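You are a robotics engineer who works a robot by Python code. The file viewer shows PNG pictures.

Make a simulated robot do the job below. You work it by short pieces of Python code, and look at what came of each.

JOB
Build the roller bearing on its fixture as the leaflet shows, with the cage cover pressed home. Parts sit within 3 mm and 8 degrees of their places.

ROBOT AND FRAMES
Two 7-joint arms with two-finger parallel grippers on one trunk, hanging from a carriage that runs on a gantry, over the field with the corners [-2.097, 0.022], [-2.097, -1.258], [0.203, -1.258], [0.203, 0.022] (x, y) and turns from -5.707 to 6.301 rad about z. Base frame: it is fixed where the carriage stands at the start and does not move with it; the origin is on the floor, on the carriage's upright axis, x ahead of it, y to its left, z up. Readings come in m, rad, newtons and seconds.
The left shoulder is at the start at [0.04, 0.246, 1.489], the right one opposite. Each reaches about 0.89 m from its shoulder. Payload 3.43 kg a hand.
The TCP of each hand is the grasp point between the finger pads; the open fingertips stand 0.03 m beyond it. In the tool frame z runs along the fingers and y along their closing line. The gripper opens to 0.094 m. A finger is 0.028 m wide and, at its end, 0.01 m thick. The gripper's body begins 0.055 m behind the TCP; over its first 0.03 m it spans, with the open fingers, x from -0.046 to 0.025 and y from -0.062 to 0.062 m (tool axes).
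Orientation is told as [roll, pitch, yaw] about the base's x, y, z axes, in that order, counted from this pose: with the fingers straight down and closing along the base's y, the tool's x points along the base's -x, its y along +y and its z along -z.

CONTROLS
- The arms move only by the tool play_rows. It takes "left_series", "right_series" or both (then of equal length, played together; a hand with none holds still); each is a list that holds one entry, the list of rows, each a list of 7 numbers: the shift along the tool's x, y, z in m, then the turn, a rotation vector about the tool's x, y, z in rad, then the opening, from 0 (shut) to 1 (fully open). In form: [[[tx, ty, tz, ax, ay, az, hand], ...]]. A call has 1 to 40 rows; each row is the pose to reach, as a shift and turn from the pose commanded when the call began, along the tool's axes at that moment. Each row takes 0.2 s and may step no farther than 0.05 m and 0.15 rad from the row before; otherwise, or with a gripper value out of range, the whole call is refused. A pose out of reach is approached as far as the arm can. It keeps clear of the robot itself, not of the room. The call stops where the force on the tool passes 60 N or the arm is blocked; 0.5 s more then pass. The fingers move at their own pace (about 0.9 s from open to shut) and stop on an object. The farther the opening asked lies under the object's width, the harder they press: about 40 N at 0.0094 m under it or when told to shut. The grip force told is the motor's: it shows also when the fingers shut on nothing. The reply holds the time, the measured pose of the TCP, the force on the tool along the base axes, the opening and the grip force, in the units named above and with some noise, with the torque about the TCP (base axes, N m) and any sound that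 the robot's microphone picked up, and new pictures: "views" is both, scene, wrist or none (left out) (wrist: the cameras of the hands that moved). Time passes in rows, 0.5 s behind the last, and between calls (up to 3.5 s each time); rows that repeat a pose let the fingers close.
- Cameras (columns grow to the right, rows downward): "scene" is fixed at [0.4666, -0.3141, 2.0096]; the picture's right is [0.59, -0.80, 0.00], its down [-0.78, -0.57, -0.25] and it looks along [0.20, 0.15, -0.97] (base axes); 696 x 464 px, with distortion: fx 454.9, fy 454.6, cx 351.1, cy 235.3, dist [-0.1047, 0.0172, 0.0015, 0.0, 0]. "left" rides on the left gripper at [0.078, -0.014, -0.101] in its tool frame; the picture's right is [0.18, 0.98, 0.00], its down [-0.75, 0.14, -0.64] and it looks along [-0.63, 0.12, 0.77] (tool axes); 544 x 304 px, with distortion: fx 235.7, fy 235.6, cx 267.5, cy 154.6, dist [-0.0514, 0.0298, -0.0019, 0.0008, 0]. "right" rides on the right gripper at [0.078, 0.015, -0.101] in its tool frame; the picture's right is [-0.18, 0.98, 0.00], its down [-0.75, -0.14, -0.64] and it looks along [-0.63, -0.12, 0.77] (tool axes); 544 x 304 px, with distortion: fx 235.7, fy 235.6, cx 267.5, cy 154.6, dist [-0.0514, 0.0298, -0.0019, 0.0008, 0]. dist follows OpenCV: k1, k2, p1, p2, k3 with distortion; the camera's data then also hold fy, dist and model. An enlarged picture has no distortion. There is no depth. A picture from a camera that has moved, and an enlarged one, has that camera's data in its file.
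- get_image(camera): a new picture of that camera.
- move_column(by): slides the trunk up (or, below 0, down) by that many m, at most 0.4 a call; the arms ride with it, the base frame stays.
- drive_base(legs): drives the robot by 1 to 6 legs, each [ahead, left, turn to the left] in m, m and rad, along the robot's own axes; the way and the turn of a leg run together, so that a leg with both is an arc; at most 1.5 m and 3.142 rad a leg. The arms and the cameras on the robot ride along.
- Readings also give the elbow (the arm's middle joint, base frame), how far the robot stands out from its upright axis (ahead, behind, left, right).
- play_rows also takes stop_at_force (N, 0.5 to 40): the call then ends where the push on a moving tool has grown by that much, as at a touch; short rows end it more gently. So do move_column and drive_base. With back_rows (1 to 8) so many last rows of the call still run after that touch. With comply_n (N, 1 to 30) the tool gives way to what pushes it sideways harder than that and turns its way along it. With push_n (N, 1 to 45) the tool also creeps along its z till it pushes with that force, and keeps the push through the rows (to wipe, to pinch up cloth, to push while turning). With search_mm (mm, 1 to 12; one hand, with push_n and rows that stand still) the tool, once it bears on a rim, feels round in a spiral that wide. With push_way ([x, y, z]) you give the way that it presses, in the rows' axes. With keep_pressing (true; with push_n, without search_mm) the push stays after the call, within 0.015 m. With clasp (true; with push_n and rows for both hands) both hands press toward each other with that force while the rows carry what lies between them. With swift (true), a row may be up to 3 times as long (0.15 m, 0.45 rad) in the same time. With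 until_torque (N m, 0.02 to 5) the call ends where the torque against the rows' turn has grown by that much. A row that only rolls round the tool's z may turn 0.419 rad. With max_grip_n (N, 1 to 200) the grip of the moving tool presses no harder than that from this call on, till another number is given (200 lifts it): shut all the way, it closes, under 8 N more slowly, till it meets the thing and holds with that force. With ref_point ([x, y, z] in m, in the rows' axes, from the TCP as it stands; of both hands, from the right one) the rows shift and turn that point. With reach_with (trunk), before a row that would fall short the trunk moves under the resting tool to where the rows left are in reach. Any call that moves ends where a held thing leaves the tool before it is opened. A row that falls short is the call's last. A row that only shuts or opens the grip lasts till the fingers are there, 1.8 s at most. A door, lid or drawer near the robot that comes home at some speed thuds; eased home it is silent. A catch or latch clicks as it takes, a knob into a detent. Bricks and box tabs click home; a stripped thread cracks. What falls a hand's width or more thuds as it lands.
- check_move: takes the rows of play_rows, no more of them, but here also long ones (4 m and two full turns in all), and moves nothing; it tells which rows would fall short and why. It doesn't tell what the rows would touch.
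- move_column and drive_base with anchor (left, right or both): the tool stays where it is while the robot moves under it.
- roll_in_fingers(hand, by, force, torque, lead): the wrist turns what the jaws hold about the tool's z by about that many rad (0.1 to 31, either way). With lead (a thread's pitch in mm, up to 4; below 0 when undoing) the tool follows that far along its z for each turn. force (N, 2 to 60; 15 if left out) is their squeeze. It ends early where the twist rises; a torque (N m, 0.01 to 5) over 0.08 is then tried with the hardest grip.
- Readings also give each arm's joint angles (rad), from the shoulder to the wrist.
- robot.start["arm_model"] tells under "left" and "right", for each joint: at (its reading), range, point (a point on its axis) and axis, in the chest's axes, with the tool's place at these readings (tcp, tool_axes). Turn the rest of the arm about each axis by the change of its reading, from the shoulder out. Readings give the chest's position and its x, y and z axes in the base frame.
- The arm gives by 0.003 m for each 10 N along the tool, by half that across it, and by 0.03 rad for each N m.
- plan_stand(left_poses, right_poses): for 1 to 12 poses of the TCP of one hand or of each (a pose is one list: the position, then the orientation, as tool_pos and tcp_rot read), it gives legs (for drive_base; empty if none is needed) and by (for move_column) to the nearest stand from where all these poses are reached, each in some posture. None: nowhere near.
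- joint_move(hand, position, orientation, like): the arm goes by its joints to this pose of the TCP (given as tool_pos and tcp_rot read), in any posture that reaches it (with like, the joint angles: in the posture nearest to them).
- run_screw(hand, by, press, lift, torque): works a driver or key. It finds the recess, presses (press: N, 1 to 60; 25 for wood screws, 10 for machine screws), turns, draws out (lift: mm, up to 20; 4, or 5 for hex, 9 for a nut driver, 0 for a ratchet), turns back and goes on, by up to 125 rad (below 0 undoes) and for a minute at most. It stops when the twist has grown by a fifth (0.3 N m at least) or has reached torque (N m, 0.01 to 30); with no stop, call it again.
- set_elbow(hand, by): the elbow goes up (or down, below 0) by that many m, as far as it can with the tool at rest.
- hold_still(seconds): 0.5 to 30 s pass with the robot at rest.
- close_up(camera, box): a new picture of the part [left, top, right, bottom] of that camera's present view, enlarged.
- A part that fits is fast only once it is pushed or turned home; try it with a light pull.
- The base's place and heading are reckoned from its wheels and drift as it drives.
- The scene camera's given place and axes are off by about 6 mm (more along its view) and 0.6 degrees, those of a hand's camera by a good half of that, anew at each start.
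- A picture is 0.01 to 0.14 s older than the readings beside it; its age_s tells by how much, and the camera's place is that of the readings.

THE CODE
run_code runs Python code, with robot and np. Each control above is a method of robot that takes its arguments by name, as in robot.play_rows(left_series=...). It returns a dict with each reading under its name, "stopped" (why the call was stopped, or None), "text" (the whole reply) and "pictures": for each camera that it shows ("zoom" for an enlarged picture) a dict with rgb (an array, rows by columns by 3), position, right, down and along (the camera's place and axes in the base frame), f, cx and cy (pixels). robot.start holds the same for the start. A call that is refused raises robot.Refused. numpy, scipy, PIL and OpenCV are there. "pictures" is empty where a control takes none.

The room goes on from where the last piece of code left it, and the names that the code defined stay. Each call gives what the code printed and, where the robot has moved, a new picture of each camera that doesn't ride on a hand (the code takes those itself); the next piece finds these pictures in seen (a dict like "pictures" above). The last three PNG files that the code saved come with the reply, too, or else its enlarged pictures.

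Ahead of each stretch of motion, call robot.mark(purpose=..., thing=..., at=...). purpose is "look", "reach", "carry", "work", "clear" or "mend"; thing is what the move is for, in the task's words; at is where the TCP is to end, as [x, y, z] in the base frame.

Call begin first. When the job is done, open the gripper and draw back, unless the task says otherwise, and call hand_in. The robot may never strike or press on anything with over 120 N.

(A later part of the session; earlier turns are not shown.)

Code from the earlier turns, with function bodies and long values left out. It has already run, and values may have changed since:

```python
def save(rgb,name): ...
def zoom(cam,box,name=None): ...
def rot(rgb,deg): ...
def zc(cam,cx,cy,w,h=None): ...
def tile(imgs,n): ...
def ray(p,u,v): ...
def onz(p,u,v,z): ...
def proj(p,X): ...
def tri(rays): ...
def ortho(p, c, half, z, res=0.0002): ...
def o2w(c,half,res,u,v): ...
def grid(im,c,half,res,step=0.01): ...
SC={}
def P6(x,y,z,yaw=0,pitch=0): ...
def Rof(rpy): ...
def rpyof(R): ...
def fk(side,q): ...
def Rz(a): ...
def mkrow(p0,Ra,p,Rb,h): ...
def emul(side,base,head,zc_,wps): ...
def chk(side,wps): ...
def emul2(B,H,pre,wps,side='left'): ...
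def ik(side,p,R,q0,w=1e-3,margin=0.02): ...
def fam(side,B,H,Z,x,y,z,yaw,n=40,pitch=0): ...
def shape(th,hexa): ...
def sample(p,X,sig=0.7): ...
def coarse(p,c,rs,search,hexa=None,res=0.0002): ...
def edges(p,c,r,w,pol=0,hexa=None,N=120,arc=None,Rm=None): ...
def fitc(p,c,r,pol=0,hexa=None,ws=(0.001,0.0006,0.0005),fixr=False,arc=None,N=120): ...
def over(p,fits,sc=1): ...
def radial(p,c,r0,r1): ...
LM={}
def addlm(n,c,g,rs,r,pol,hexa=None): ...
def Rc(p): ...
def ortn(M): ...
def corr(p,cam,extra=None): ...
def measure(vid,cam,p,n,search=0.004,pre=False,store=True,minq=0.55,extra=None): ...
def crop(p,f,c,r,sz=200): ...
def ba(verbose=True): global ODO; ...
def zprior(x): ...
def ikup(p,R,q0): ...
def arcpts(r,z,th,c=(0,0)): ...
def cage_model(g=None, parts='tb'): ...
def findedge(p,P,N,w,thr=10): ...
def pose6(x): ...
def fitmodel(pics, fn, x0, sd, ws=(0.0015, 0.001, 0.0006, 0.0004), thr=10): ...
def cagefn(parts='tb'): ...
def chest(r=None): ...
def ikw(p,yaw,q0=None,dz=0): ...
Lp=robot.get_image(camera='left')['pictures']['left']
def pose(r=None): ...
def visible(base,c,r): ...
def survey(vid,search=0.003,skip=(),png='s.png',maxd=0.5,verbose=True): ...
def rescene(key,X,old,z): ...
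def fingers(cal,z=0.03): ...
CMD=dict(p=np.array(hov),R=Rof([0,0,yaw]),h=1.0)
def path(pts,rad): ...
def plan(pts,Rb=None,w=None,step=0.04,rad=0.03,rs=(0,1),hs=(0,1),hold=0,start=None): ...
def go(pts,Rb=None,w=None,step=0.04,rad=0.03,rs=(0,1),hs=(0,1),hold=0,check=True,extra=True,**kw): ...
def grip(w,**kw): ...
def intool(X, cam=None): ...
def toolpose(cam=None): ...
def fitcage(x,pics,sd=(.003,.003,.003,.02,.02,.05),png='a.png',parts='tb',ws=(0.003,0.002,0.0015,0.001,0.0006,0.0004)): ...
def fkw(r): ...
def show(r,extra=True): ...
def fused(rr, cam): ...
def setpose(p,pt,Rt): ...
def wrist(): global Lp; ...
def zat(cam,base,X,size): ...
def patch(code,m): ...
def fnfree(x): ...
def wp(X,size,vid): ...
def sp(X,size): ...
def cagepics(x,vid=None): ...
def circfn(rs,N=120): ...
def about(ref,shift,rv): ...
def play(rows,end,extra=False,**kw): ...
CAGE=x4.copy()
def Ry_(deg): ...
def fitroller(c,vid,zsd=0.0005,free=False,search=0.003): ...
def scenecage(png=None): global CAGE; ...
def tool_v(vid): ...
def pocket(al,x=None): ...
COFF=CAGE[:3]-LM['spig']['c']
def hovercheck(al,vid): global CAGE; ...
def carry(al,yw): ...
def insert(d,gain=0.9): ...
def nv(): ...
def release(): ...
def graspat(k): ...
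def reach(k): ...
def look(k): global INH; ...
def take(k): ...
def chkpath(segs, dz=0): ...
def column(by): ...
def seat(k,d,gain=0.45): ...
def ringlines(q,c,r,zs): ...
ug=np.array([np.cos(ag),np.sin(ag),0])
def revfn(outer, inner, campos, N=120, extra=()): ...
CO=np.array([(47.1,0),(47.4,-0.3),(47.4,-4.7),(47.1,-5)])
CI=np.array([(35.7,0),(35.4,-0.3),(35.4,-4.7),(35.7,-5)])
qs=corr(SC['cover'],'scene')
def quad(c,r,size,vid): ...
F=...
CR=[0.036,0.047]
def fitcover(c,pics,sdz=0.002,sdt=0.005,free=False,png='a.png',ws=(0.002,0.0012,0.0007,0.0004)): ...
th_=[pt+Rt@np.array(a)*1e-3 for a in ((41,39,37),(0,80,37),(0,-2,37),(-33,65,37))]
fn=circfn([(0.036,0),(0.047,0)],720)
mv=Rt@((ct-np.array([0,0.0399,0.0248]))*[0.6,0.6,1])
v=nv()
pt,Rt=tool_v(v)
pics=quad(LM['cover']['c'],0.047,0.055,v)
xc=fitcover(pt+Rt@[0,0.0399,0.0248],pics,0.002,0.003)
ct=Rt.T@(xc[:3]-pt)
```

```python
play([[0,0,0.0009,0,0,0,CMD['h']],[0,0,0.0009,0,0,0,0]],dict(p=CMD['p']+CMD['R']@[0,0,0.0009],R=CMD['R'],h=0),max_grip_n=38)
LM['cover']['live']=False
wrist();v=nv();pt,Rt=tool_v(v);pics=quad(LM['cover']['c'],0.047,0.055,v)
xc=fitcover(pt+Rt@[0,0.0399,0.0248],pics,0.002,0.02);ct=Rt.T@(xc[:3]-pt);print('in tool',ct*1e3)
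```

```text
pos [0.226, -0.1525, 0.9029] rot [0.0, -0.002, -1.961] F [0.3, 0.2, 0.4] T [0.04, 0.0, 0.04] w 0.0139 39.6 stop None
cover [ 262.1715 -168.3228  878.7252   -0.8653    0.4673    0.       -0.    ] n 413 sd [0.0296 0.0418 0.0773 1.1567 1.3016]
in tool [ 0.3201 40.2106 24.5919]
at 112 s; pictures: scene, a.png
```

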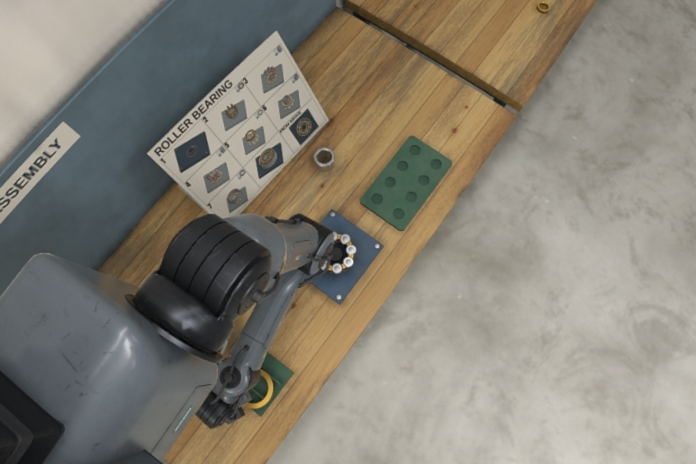

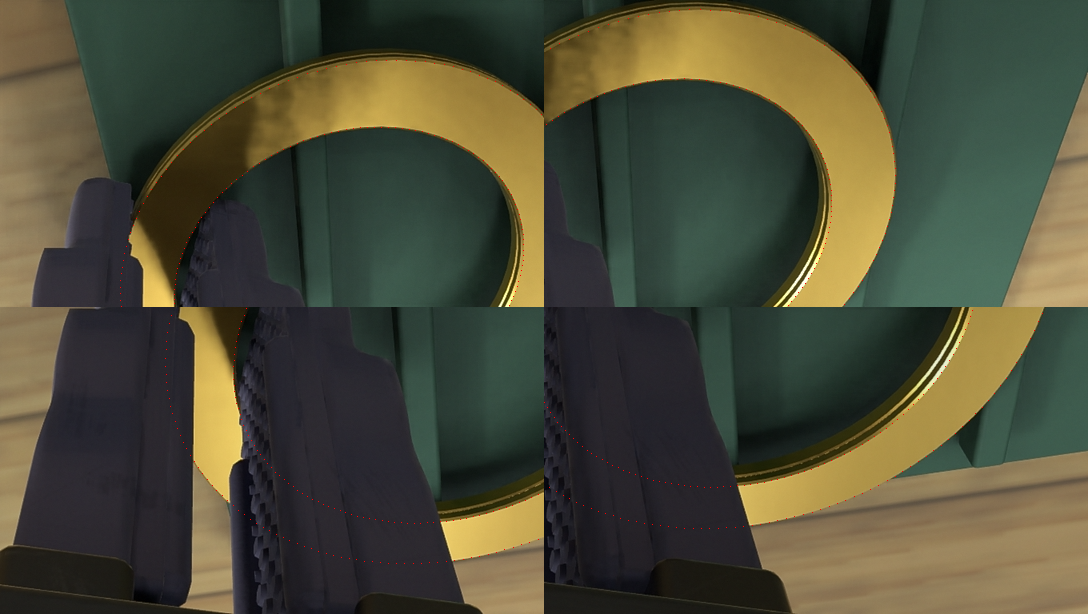

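```python
ctop=LM['spig']['c']+COFF
tv=ctop+[0,0,0.005]-CMD['R']@ct
robot.mark(purpose='carry',thing='cage cover',at=tv.tolist())
go([np.r_[CMD['p'][:2],0.945],tv+[0,0,0.03],tv+[0,0,0.009]],step=0.033,rad=[0.025,0.018])
def covercheck(png='a.png'):
    global xc,ct,v,pt,Rt,pics
    v=nv();survey(v,png=None);ba(False);pt,Rt=tool_v(v);pics=quad(pt+Rt@ct,0.047,0.055,v)
    xc=fitcover(pt+Rt@ct,pics,0.002,0.03,png=png);ct=Rt.T@(xc[:3]-pt);print('in tool',ct*1e3)
    ctop=LM['spig']['c']+COFF;d=ctop+[0,0,0.005]-xc[:3];print('to go',d*1e3,'CMD',CMD['p'],'tool',pt)
    return d
d=covercheck()
qs=sp(xc[:3],0.12);F=fitmodel([qs],circfn([(CR[0],0),(CR[1],0)],180),np.r_[xc[:5]],[.002,.002,1e-6,1e-6,1e-6]);print('scene to go',(LM['spig']['c']+COFF-F['x'][:3])*1e3,F['n'])
save(over(qs,F['uv']),'c.png');save(over(Lp,[],2),'l.png')
```

```text
pos [0.6032, -0.1121, 0.9494] rot [-0.002, 0.0, -1.961] F [-0.3, -1.3, -0.4] T [0.03, 0.01, 0.0] w 0.0139 39.9 stop None
  q [0.019, 1.56, -1.609, 2.166, 0.021, -0.604, 1.108] elb [0.7832, -0.1071, 1.4547] chest [0.1968, -0.1006, 1.4904] t 116.0
v35 b1(-0.7,1.1 r5.24 q0.91) b3(-0.6,0.9 r5.42 q0.95) spig(-0.6,0.9 r17.58 q0.88)
BA n 137 median mm 0.038 bad []
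 left [-2.2054  1.2551  4.0627 -6.2585 -1.2453 -2.7503] sd [0.1455 0.6528 0.8006 0.7034 0.5746 0.5708]
 spig [ 642.9718 -127.4978  887.2837] [0.1235 0.1239]
cover [ 640.5034 -127.5852  925.3361    1.9161    2.4669    0.       -0.    ] n 418 sd [0.0284 0.0411 0.077  1.1497 1.3503]
in tool [ 0.2896 40.2167 24.6608]
to go [ 1.5709  0.0763 -8.7523] CMD [ 0.6048 -0.1124  0.9502] tool [ 0.6033 -0.1125  0.9501]
scene to go [  1.5972  -0.2036 -13.7523] 126
at 116 s; pictures: scene, a.png, c.png, l.png
```

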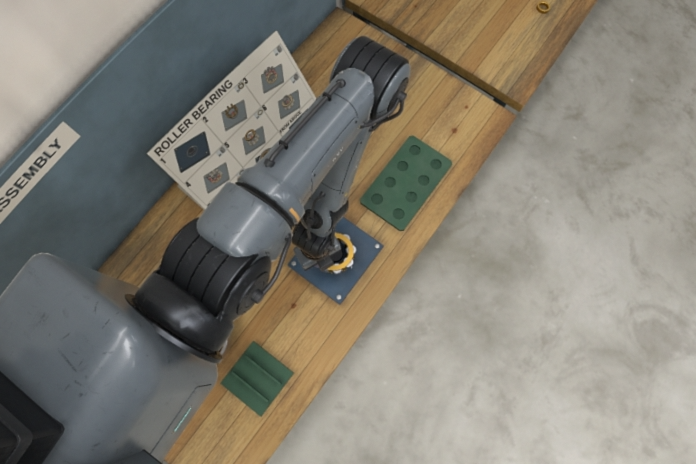

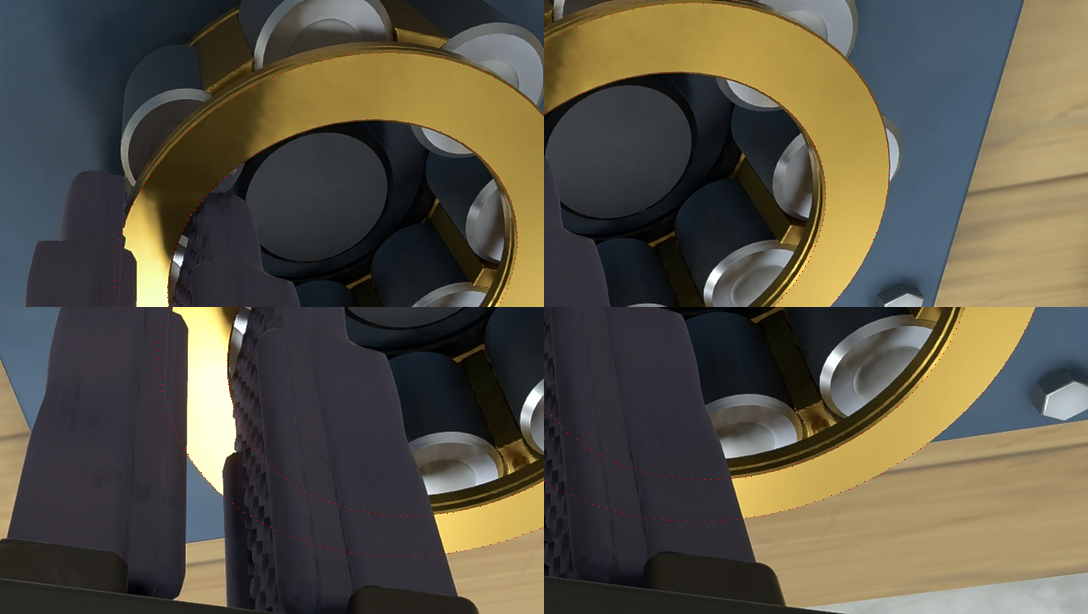

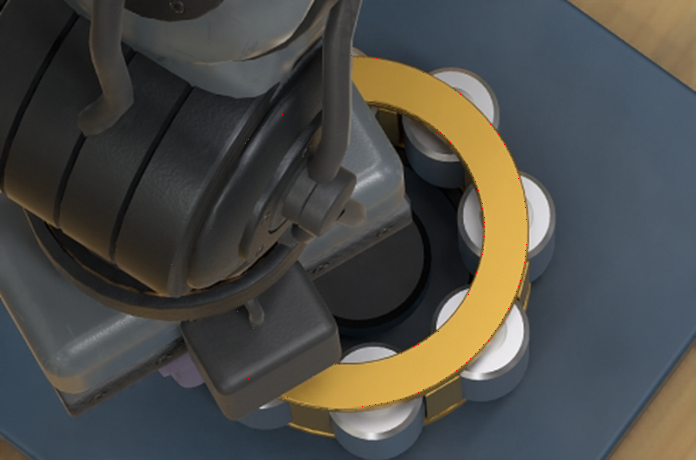

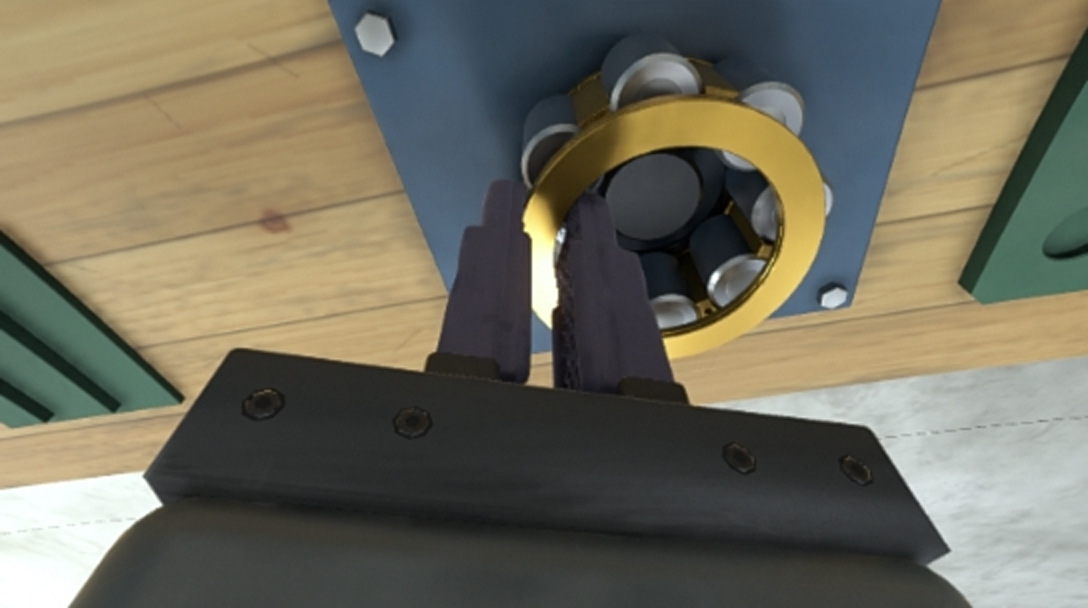

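```python
go([CMD['p']+[0.0009,0,-0.0045]],step=0.002,extra=False)
d=covercheck()
```

```text
pos [0.6055, -0.1145, 0.9458] rot [-0.002, 0.0, -1.961] F [-0.2, -0.5, -1.1] T [0.01, 0.02, 0.0] w 0.0139 39.6 stop None
v36 b1(0.2,-0.7 r5.27 q0.89) b3(-0.6,-0.4 r5.43 q0.97) spig(-0.2,-0.6 r17.67 q0.83)
BA n 140 median mm 0.039 bad []
 left [-2.1803  1.2415  4.0637 -6.303  -1.2951 -2.7811] sd [0.144  0.6526 0.7998 0.7013 0.5712 0.5696]
 spig [ 642.9655 -127.5186  887.3004] [0.121  0.1216]
cover [ 642.4962 -128.558   921.2545    2.9881    1.8548    0.       -0.    ] n 423 sd [0.0282 0.0407 0.0759 1.1611 1.3137]
in tool [ 0.2756 40.2361 24.6792]
to go [-0.4282  1.0284 -4.654 ] CMD [ 0.6057 -0.1124  0.9457] tool [ 0.6052 -0.1135  0.946 ]
at 117 s; pictures: scene, a.png
```

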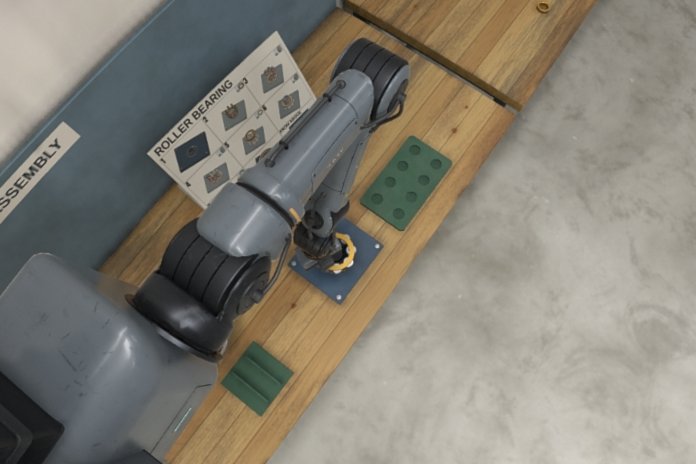

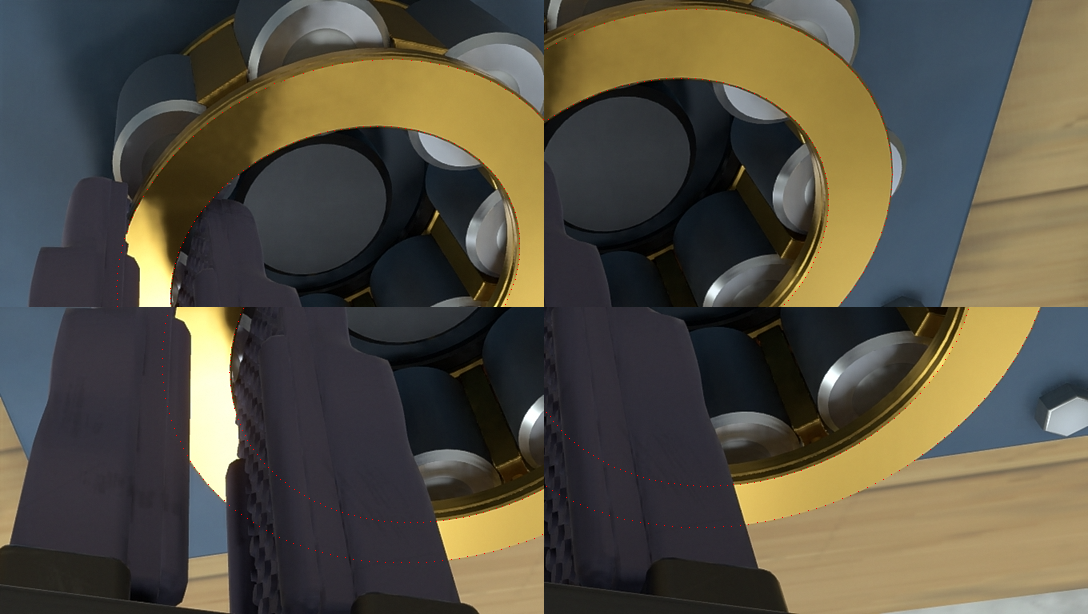

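```python
p=CMD['p']+np.r_[0.7*d[:2],0]
go([p-[0,0,0.0005],p-[0,0,0.0052]],step=0.001,rad=0.0003,stop_at_force=5,extra=False)
d=covercheck()
```

```text
pos [0.6057, -0.1126, 0.9434] rot [0.002, 0.0, -1.963] F [-0.3, -0.1, 3.0] T [-0.04, -0.09, -0.02] w 0.0139 39.9 stop None
v37 b1(-0.2,-0.5 r5.28 q0.89) b3(-0.8,-0.0 r5.43 q0.96)
BA n 142 median mm 0.039 bad []
 left [-2.1597  1.2238  4.0932 -6.327  -1.3088 -2.8116] sd [0.1432 0.6524 0.799  0.6995 0.5692 0.5685]
 spig [ 642.9454 -127.529   887.283 ] [0.1191 0.1198]
cover [ 642.5685 -127.5905  918.2203    1.5457   -2.0793   -0.        0.    ] n 422 sd [0.0279 0.0403 0.0761 1.1938 1.3219]
in tool [ 0.2451 40.2414 24.7074]
to go [-0.5205  0.0504 -1.6373] CMD [ 0.6054 -0.1117  0.9405] tool [ 0.6052 -0.1124  0.9428]
at 119 s; pictures: scene, a.png
```

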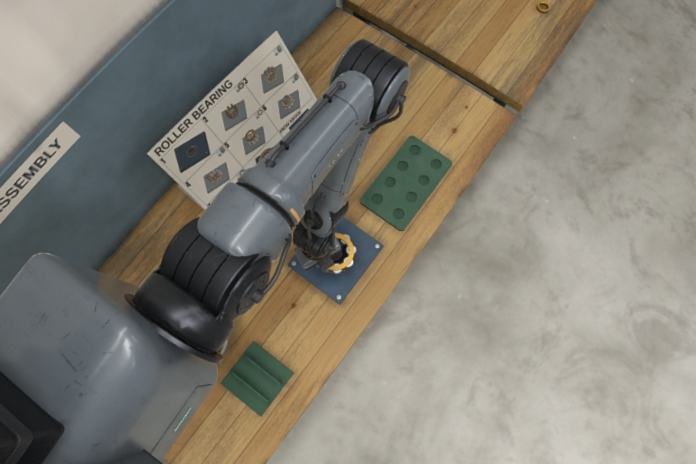

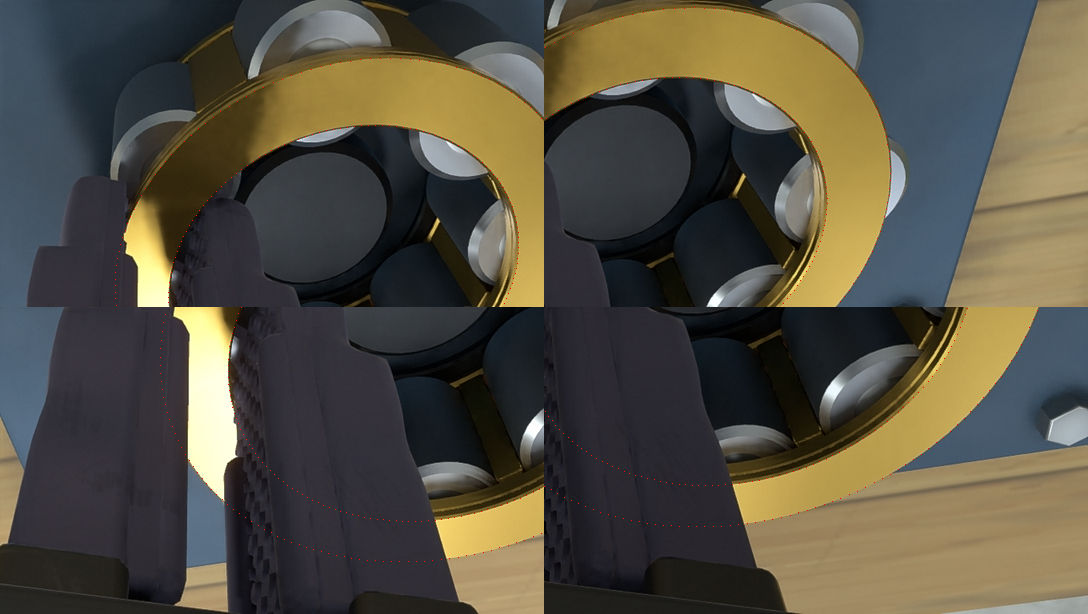

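```python
a_=np.radians(292.5);X=LM['spig']['c']+COFF+0.036*np.array([np.cos(a_),np.sin(a_),0])
gap0=wp(X,0.025,v)
cc=xc[:3].copy();tp=CMD['p'].copy();tp[:2]+=(cc-pt)[:2];ztouch=cc[2]+0.030
robot.mark(purpose='work',thing='cage cover',at=[float(tp[0]),float(tp[1]),float(ztouch-0.0016)])
h=0.022/0.094
play([[0,0,-0.001,0,0,0,0],[0,0,-0.001,0,0,0,h]],dict(p=CMD['p']+[0,0,0.001],R=CMD['R'],h=h))
go([np.r_[CMD['p'][:2],ztouch+0.008],np.r_[tp[:2],ztouch+0.008],np.r_[tp[:2],ztouch+0.004]],w=0.075,step=0.012,rad=0.003,hs=(0.25,0.8))
v=nv();survey(v,png=None);ba(False);pt,Rt=tool_v(v);pics=quad(cc,0.047,0.055,v)
xc=fitcover(cc,pics,0.002,0.03);ct=Rt.T@(xc[:3]-pt);print('in tool',ct*1e3,'to go',(LM['spig']['c']+COFF+[0,0,0.005]-xc[:3])*1e3)
gap1=wp(X,0.025,v);save(tile([gap0['rgb'],gap1['rgb'],Lp['rgb']],2),'b.png')
```

```text
pos [0.606, -0.1125, 0.9417] rot [0.002, 0.002, -1.964] F [1.1, -0.1, 0.9] T [0.0, -0.02, 0.0] w 0.0219 0.0 stop None
pos [0.6436, -0.1262, 0.9534] rot [-0.001, 0.004, -1.958] F [-0.3, 0.0, 0.3] T [0.03, 0.02, -0.02] w 0.0752 0.1 stop None
  q [0.045, 1.621, -1.566, 2.114, -0.061, -0.49, 1.157] elb [0.7855, -0.1087, 1.4756] chest [0.1969, -0.1006, 1.4904] t 121.7
v38 b2(-0.5,0.2 r5.30 q0.97) spig(-0.2,0.2 r17.66 q1.00) t1(0.6,-0.2 r14.97 q0.94)
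BA n 145 median mm 0.039 bad []
 left [-2.152   1.2157  4.1203 -6.3874 -1.3383 -2.8854] sd [0.1406 0.6522 0.7984 0.6912 0.5593 0.5626]
 spig [ 642.9292 -127.5197  887.2783] [0.1171 0.118 ]
cover [ 642.3848 -127.5687  918.3713    2.6906   -0.0387   -0.0001    0.    ] n 428 sd [0.0244 0.0333 0.0775 1.4988 1.4634]
in tool [-0.963   0.1553 34.5357] to go [-0.3531  0.0379 -1.7929]
at 122 s; pictures: scene, a.png, b.png
```

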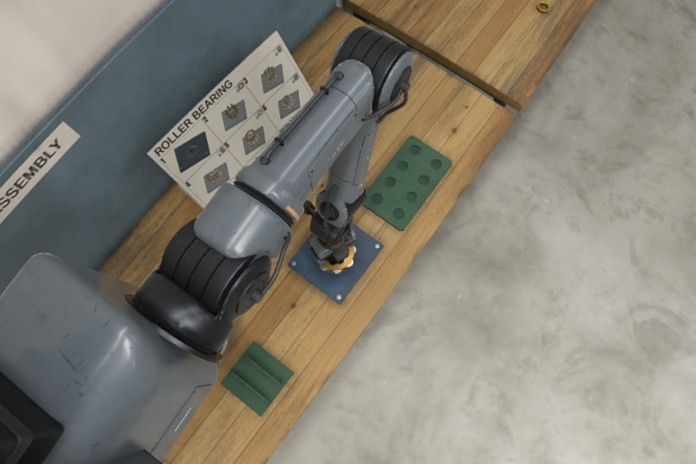

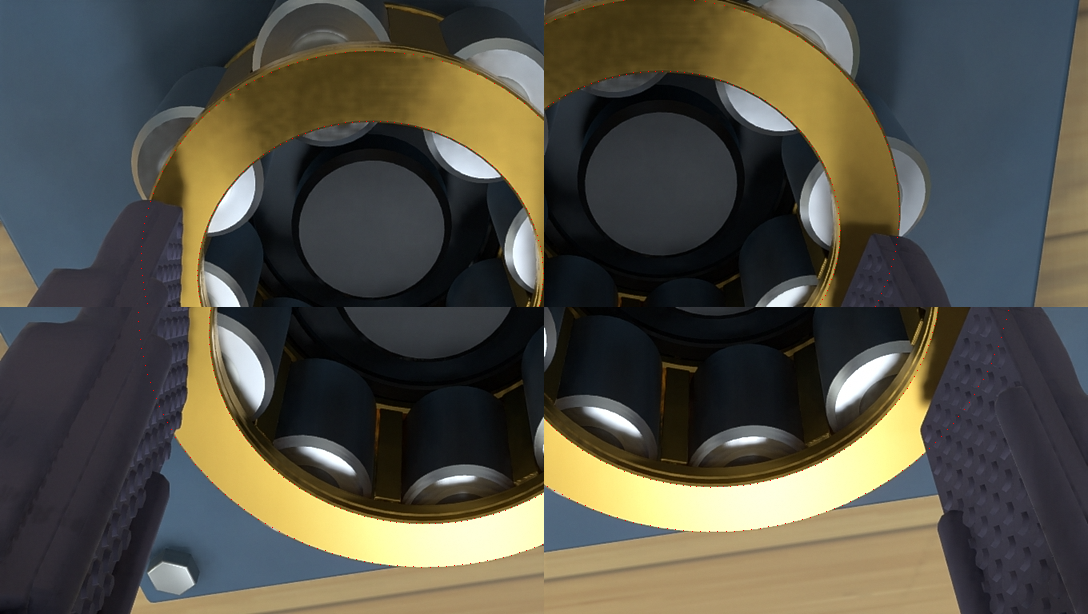

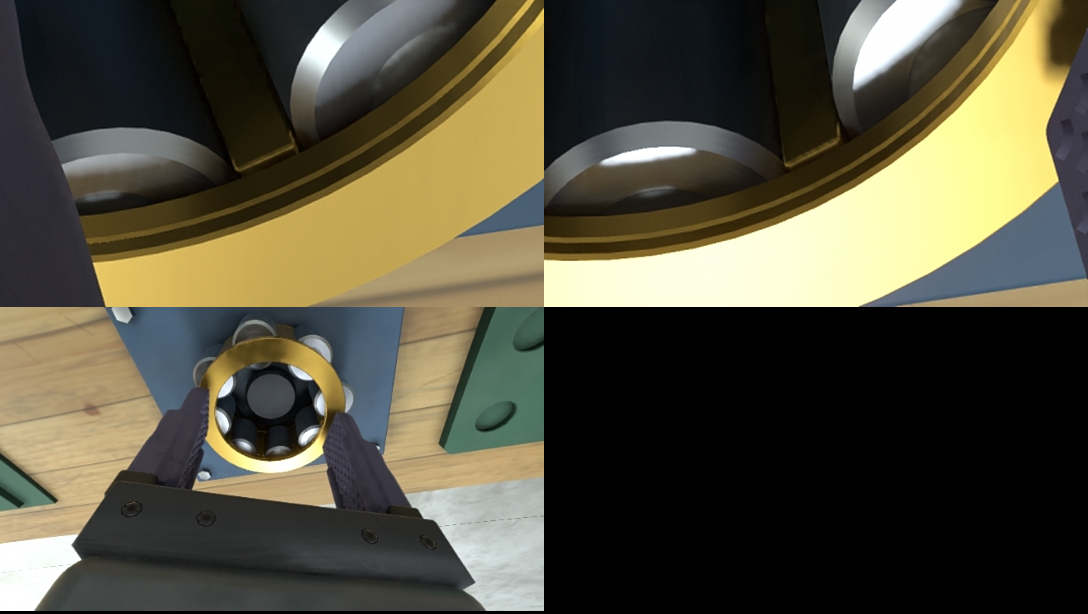

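```python
go([CMD['p']+[0,0,-0.019]],step=0.002,stop_at_force=35,extra=False)
def coverstate():
    global xc,ct,v,pt,Rt,pics
    v=nv();survey(v,png=None,verbose=False);ba(False);pt,Rt=tool_v(v);pics=quad(cc,0.047,0.055,v)
    xc=fitcover(xc[:3],pics,0.002,0.03);ct=Rt.T@(xc[:3]-pt);print('in tool',ct*1e3,'to go',(LM['spig']['c']+COFF+[0,0,0.005]-xc[:3])*1e3,'CMD',CMD['p'],pt)
coverstate()
gap2=wp(X,0.025,v);save(tile([gap1['rgb'],gap2['rgb'],Lp['rgb']],2),'b.png')
```

```text
pos [0.6401, -0.1281, 0.9477] rot [0.001, 0.002, -1.958] F [-1.4, -0.5, 5.3] T [-0.13, -0.04, -0.01] w 0.0751 0.1 stop stopped in row 11 (left hand): the force on the tool changed by as much as was asked; the commanded pose now lies on the row's line, as far along as the tool got
  >> heard: snap
BA n 148 median mm 0.040 bad []
 left [-2.1177  1.1968  4.1546 -6.454  -1.3979 -2.9471] sd [0.1386 0.652  0.7977 0.685  0.5519 0.558 ]
 spig [ 642.9024 -127.5344  887.2638] [0.1153 0.1164]
cover [ 641.9196 -127.6923  917.139     2.9871   -0.5748   -0.        0.    ] n 444 sd [0.0234 0.0324 0.0727 1.4324 1.4351]
in tool [ 0.1904  0.8212 30.9602] to go [ 0.0853  0.1467 -0.5752] CMD [ 0.6428 -0.1269  0.9483] [ 0.6411 -0.1276  0.9481]
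at 124 s; pictures: scene, a.png, b.png
```

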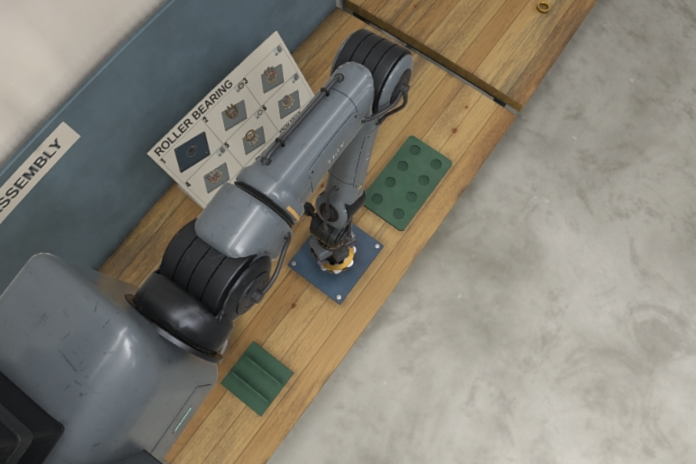

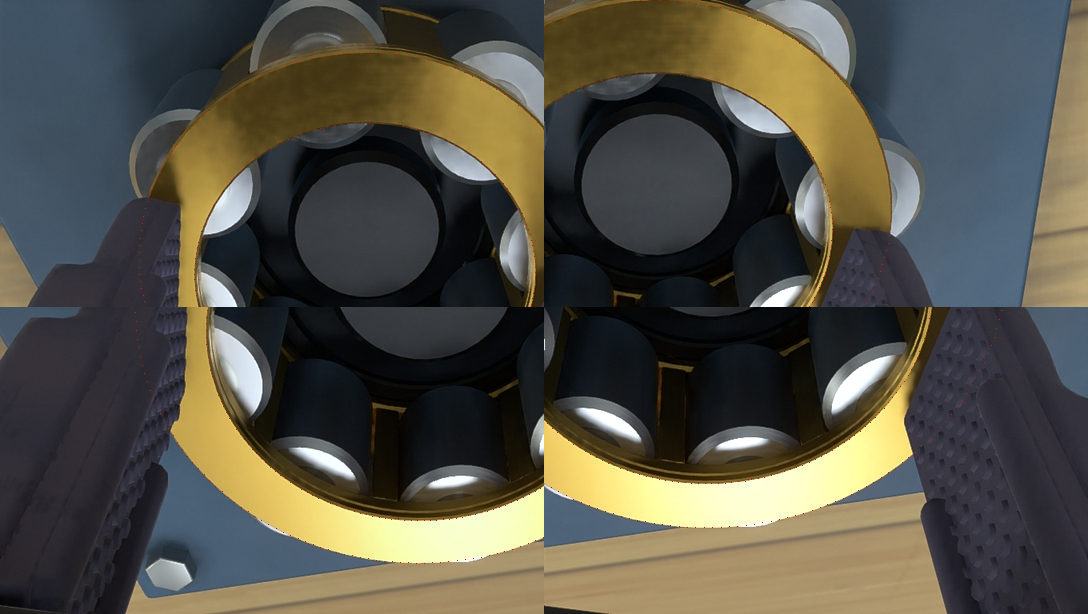

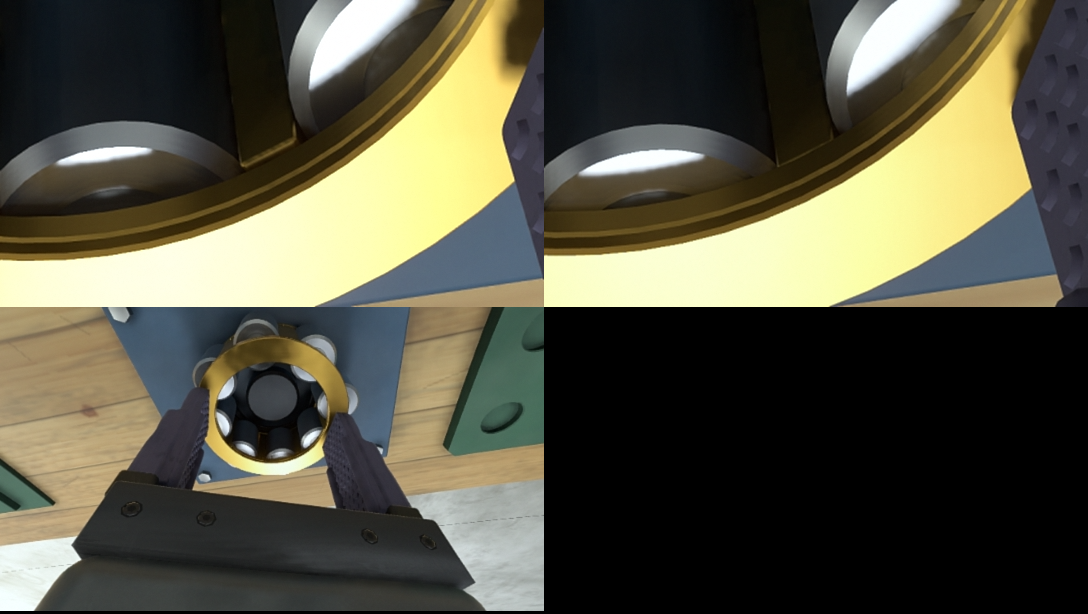

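```python
CMD['p']=np.array([0.6418,-0.1272,0.9474]);zc0=0.9481
gp=np.r_[LM['spig']['c'][:2],zc0-0.0038]-0.0402*ug
robot.mark(purpose='work',thing='cage cover',at=gp.tolist())
go([CMD['p']+[0,0,0.008],gp+[0,0,0.011],gp+[0,0,0.0075]],w=0.024,step=0.01,rad=0.003,hs=(0.15,0.7),extra=False)
coverstate()
print((gp-pt)*1e3)
```

```text
pos [0.6815, -0.1425, 0.9518] rot [-0.002, 0.002, -1.962] F [0.6, -0.6, 0.3] T [0.01, 0.02, -0.01] w 0.0241 0.1 stop None
BA n 151 median mm 0.040 bad []
 left [-2.1211  1.2025  4.2022 -6.4186 -1.3545 -2.9131] sd [0.1368 0.6519 0.7971 0.6801 0.5466 0.554 ]
 spig [ 642.8796 -127.5272  887.2518] [0.1138 0.1152]
cover [ 641.8986 -127.5116  917.3495    1.975    -2.6551   -0.0001    0.    ] n 385 sd [0.0297 0.031  0.0815 1.392  1.7825]
in tool [ -0.93   -41.8471  34.2232] to go [ 0.0836 -0.0267 -0.7977] CMD [ 0.68   -0.1429  0.9518] [ 0.681  -0.1427  0.9515]
[-0.9242 -0.1948 -7.1899]
at 126 s; pictures: scene, a.png
```

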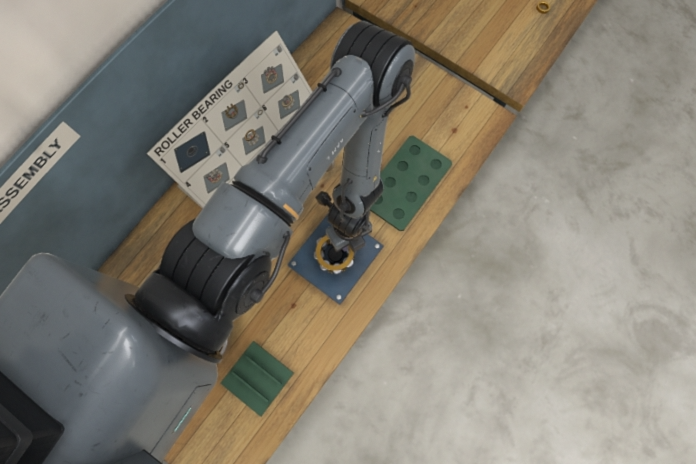

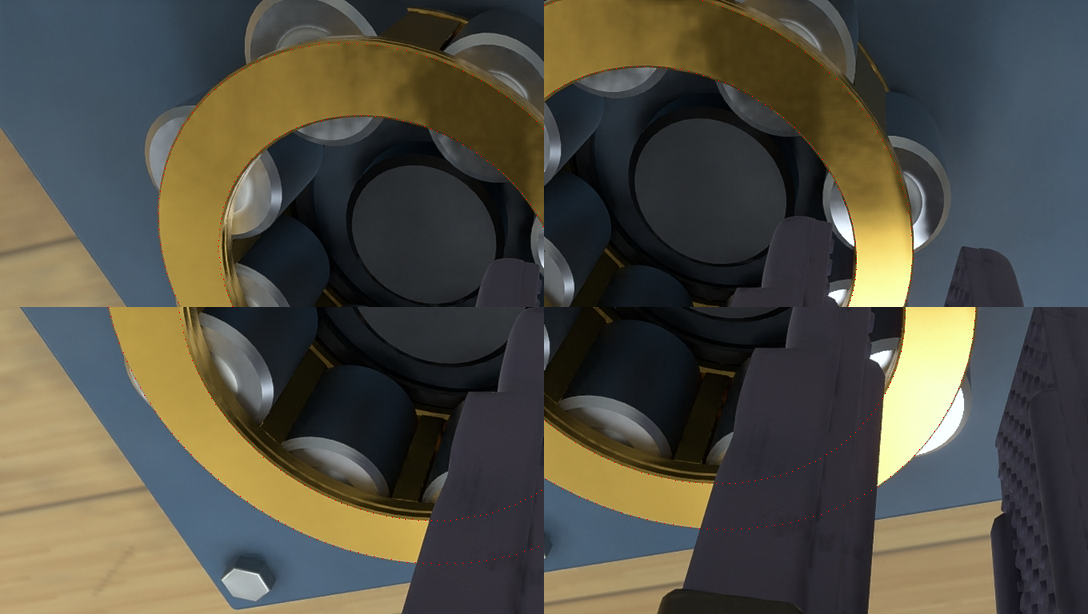

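```python
go([CMD['p']+[-0.0003,0,-0.0076]],step=0.003,extra=False)
grip(0,max_grip_n=25)
coverstate();x_before=xc.copy()
go([CMD['p']+[0,0,0.0024]],step=0.0008,hold=2,extra=False)
coverstate();print('change',(xc-x_before)[:5]*1e3)
gap3=wp(X,0.025,v);save(tile([gap2['rgb'],gap3['rgb']],2),'b.png')
```

```text
pos [0.6805, -0.1429, 0.9451] rot [-0.001, 0.002, -1.962] F [0.1, -0.1, 0.6] T [0.0, -0.03, -0.01] w 0.0241 0.1 stop None
pos [0.6805, -0.1428, 0.9448] rot [-0.003, 0.004, -1.959] F [-0.5, 0.1, 0.1] T [-0.03, 0.04, 0.0] w 0.0139 23.7 stop None
BA n 155 median mm 0.039 bad [('S', 't1', 0.35)]
 left [-2.1124  1.201   4.2138 -6.4175 -1.3622 -2.92  ] sd [0.1351 0.6518 0.7965 0.6759 0.5416 0.5507]
 spig [ 642.873  -127.5319  887.2602] [0.1125 0.1141]
cover [ 642.4783 -127.4107  917.4207    3.5849   -5.7916   -0.0001    0.0001] n 395 sd [0.0383 0.0336 0.0951 1.4594 1.7761]
in tool [ -0.3259 -40.0613  27.1144] to go [-0.5028 -0.1324 -0.8605] CMD [ 0.6797 -0.1429  0.9442] [ 0.6797 -0.1424  0.9444]
pos [0.6815, -0.1424, 0.9468] rot [-0.003, 0.004, -1.959] F [-1.6, 0.6, -1.4] T [-0.01, 0.02, 0.0] w 0.0139 23.1 stop None
  >> heard: pop
BA n 159 median mm 0.041 bad [('S', 't1', 0.36)]
 left [-2.1222  1.2038  4.2267 -6.4115 -1.3498 -2.9384] sd [0.1336 0.6517 0.796  0.6725 0.5376 0.5479]
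 spig [ 642.8708 -127.5214  887.2678] [0.1113 0.1132]
cover [ 643.2944 -127.5344  919.0238    2.1077   -9.9253   -0.0001    0.0001] n 399 sd [0.038  0.0336 0.0976 1.4233 1.7938]
in tool [ -0.2381 -40.0961  27.3032] to go [-1.3211  0.0019 -2.456 ] CMD [ 0.6797 -0.1429  0.9466] [ 0.6806 -0.1426  0.9462]
change [ 0.8161 -0.1238  1.6032 -1.4772 -4.1337]
at 130 s; pictures: scene, a.png, b.png
```

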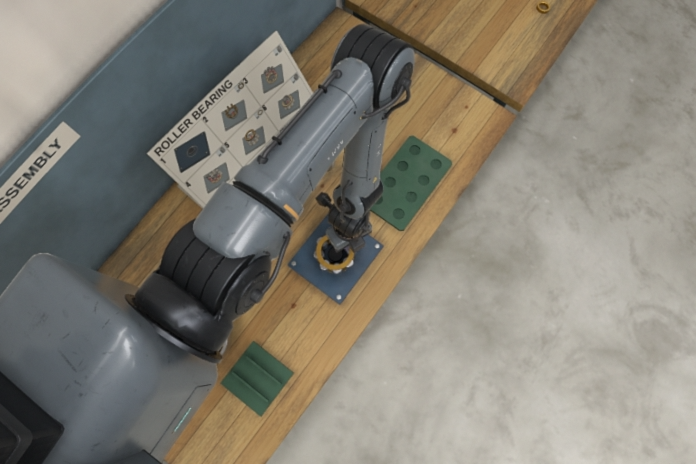

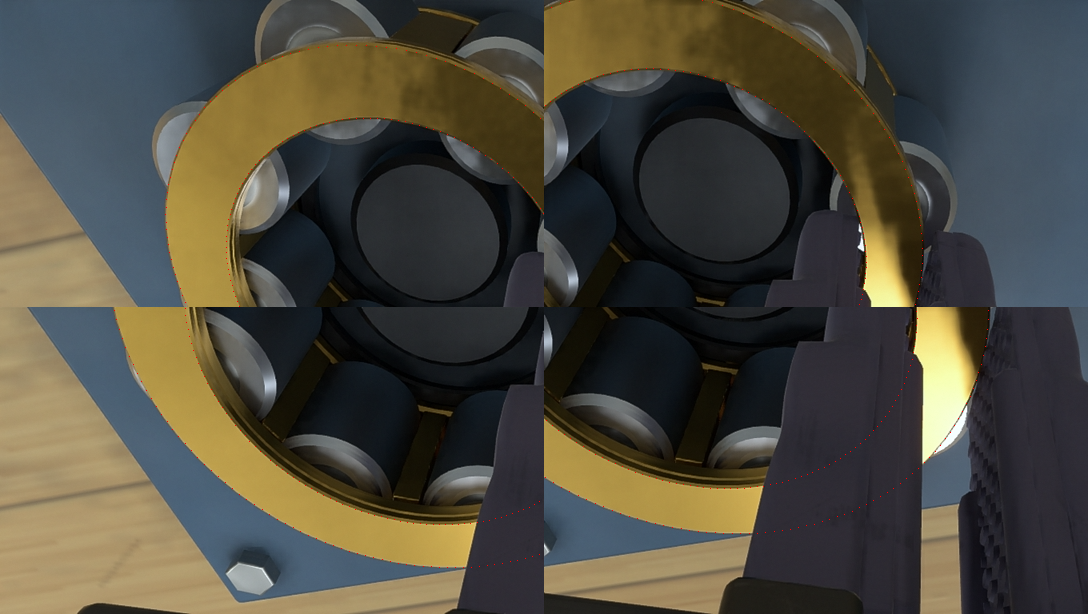

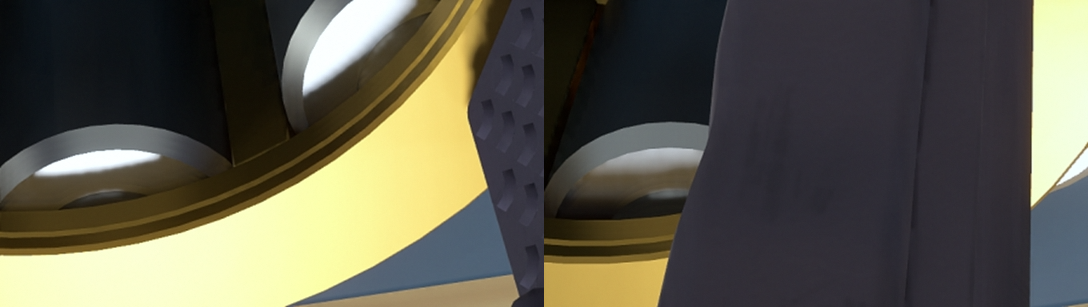

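```python
robot.mark(purpose='mend',thing='cage cover',at=[0.680,-0.1426,0.9455])
go([CMD['p']+[0,0,0.014]],step=0.005,extra=False,max_grip_n=38)
d=covercheck()
x0=np.r_[LM['spig']['c']+COFF+[0.0004,0,0],0,0,CAGE[5]];cp=cagepics(x0,v)+[sp(x0[:3]-[0,0,0.012],0.12)]
def cagefn_sel(sel,parts='tb'):
    P,N,T_=cage_model(None,parts);m=np.isin(T_,sel);P,N=P[m],N[m];T=np.cross([0,0,1],N)
    def fn(x):
        Rm=pose6(x);return P@Rm.T+x[:3],N@Rm.T,T@Rm.T
    return fn
for pp in (cp[:2],cp[2:],cp):
    G=fitmodel(pp,cagefn('t'),x0,[.001,.001,1e-6,1e-6,1e-6,.03],ws=(0.0012,0.0008,0.0005,0.0004))
    print('cage off',(G['x'][:3]-LM['spig']['c'])*1e3,np.degrees(G['x'][5]),G['n'])
save(tile([over(q,[proj(q,cagefn('t')(G['x'])[0])],2) for q in cp[:2]],1),'b.png');save(over(cp[2],[proj(cp[2],cagefn('t')(G['x'])[0])],2),'c.png')
```

```text
pos [0.6801, -0.1431, 0.9606] rot [-0.003, 0.004, -1.959] F [0.3, -0.6, -0.5] T [0.03, -0.05, 0.01] w 0.0137 40.1 stop None
v43 b1(-0.5,-0.3 r5.23 q0.88) b2(-1.0,-0.1 r5.30 q1.00) spig(-0.7,-0.0 r17.66 q1.00) t1(-0.1,-0.2 r15.00 q0.93)
BA n 163 median mm 0.040 bad [('S', 't1', 0.37)]
 left [-2.1101  1.2015  4.2533 -6.4097 -1.3425 -2.9461] sd [0.1325 0.6516 0.7956 0.6697 0.5344 0.5456]
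 spig [ 642.8543 -127.5271  887.2705] [0.1103 0.1123]
cover [ 642.7231 -127.8803  932.964     3.2547   -9.2346   -0.0001    0.0001] n 403 sd [0.0343 0.0328 0.0788 1.3782 1.6799]
in tool [ -0.3962 -40.0694  27.5382]
to go [ -0.7662   0.3421 -16.3936] CMD [ 0.6797 -0.1429  0.9606] tool [ 0.68   -0.1428  0.9604]
cage off [-0.2556  0.2353 24.3   ] -23.778854170785777 134
cage off [-0.4526  0.0668 24.3   ] -23.77743958649805 64
cage off [-0.3049  0.1564 24.3   ] -23.78435674561793 181
at 132 s; pictures: scene, a.png, b.png, c.png
```

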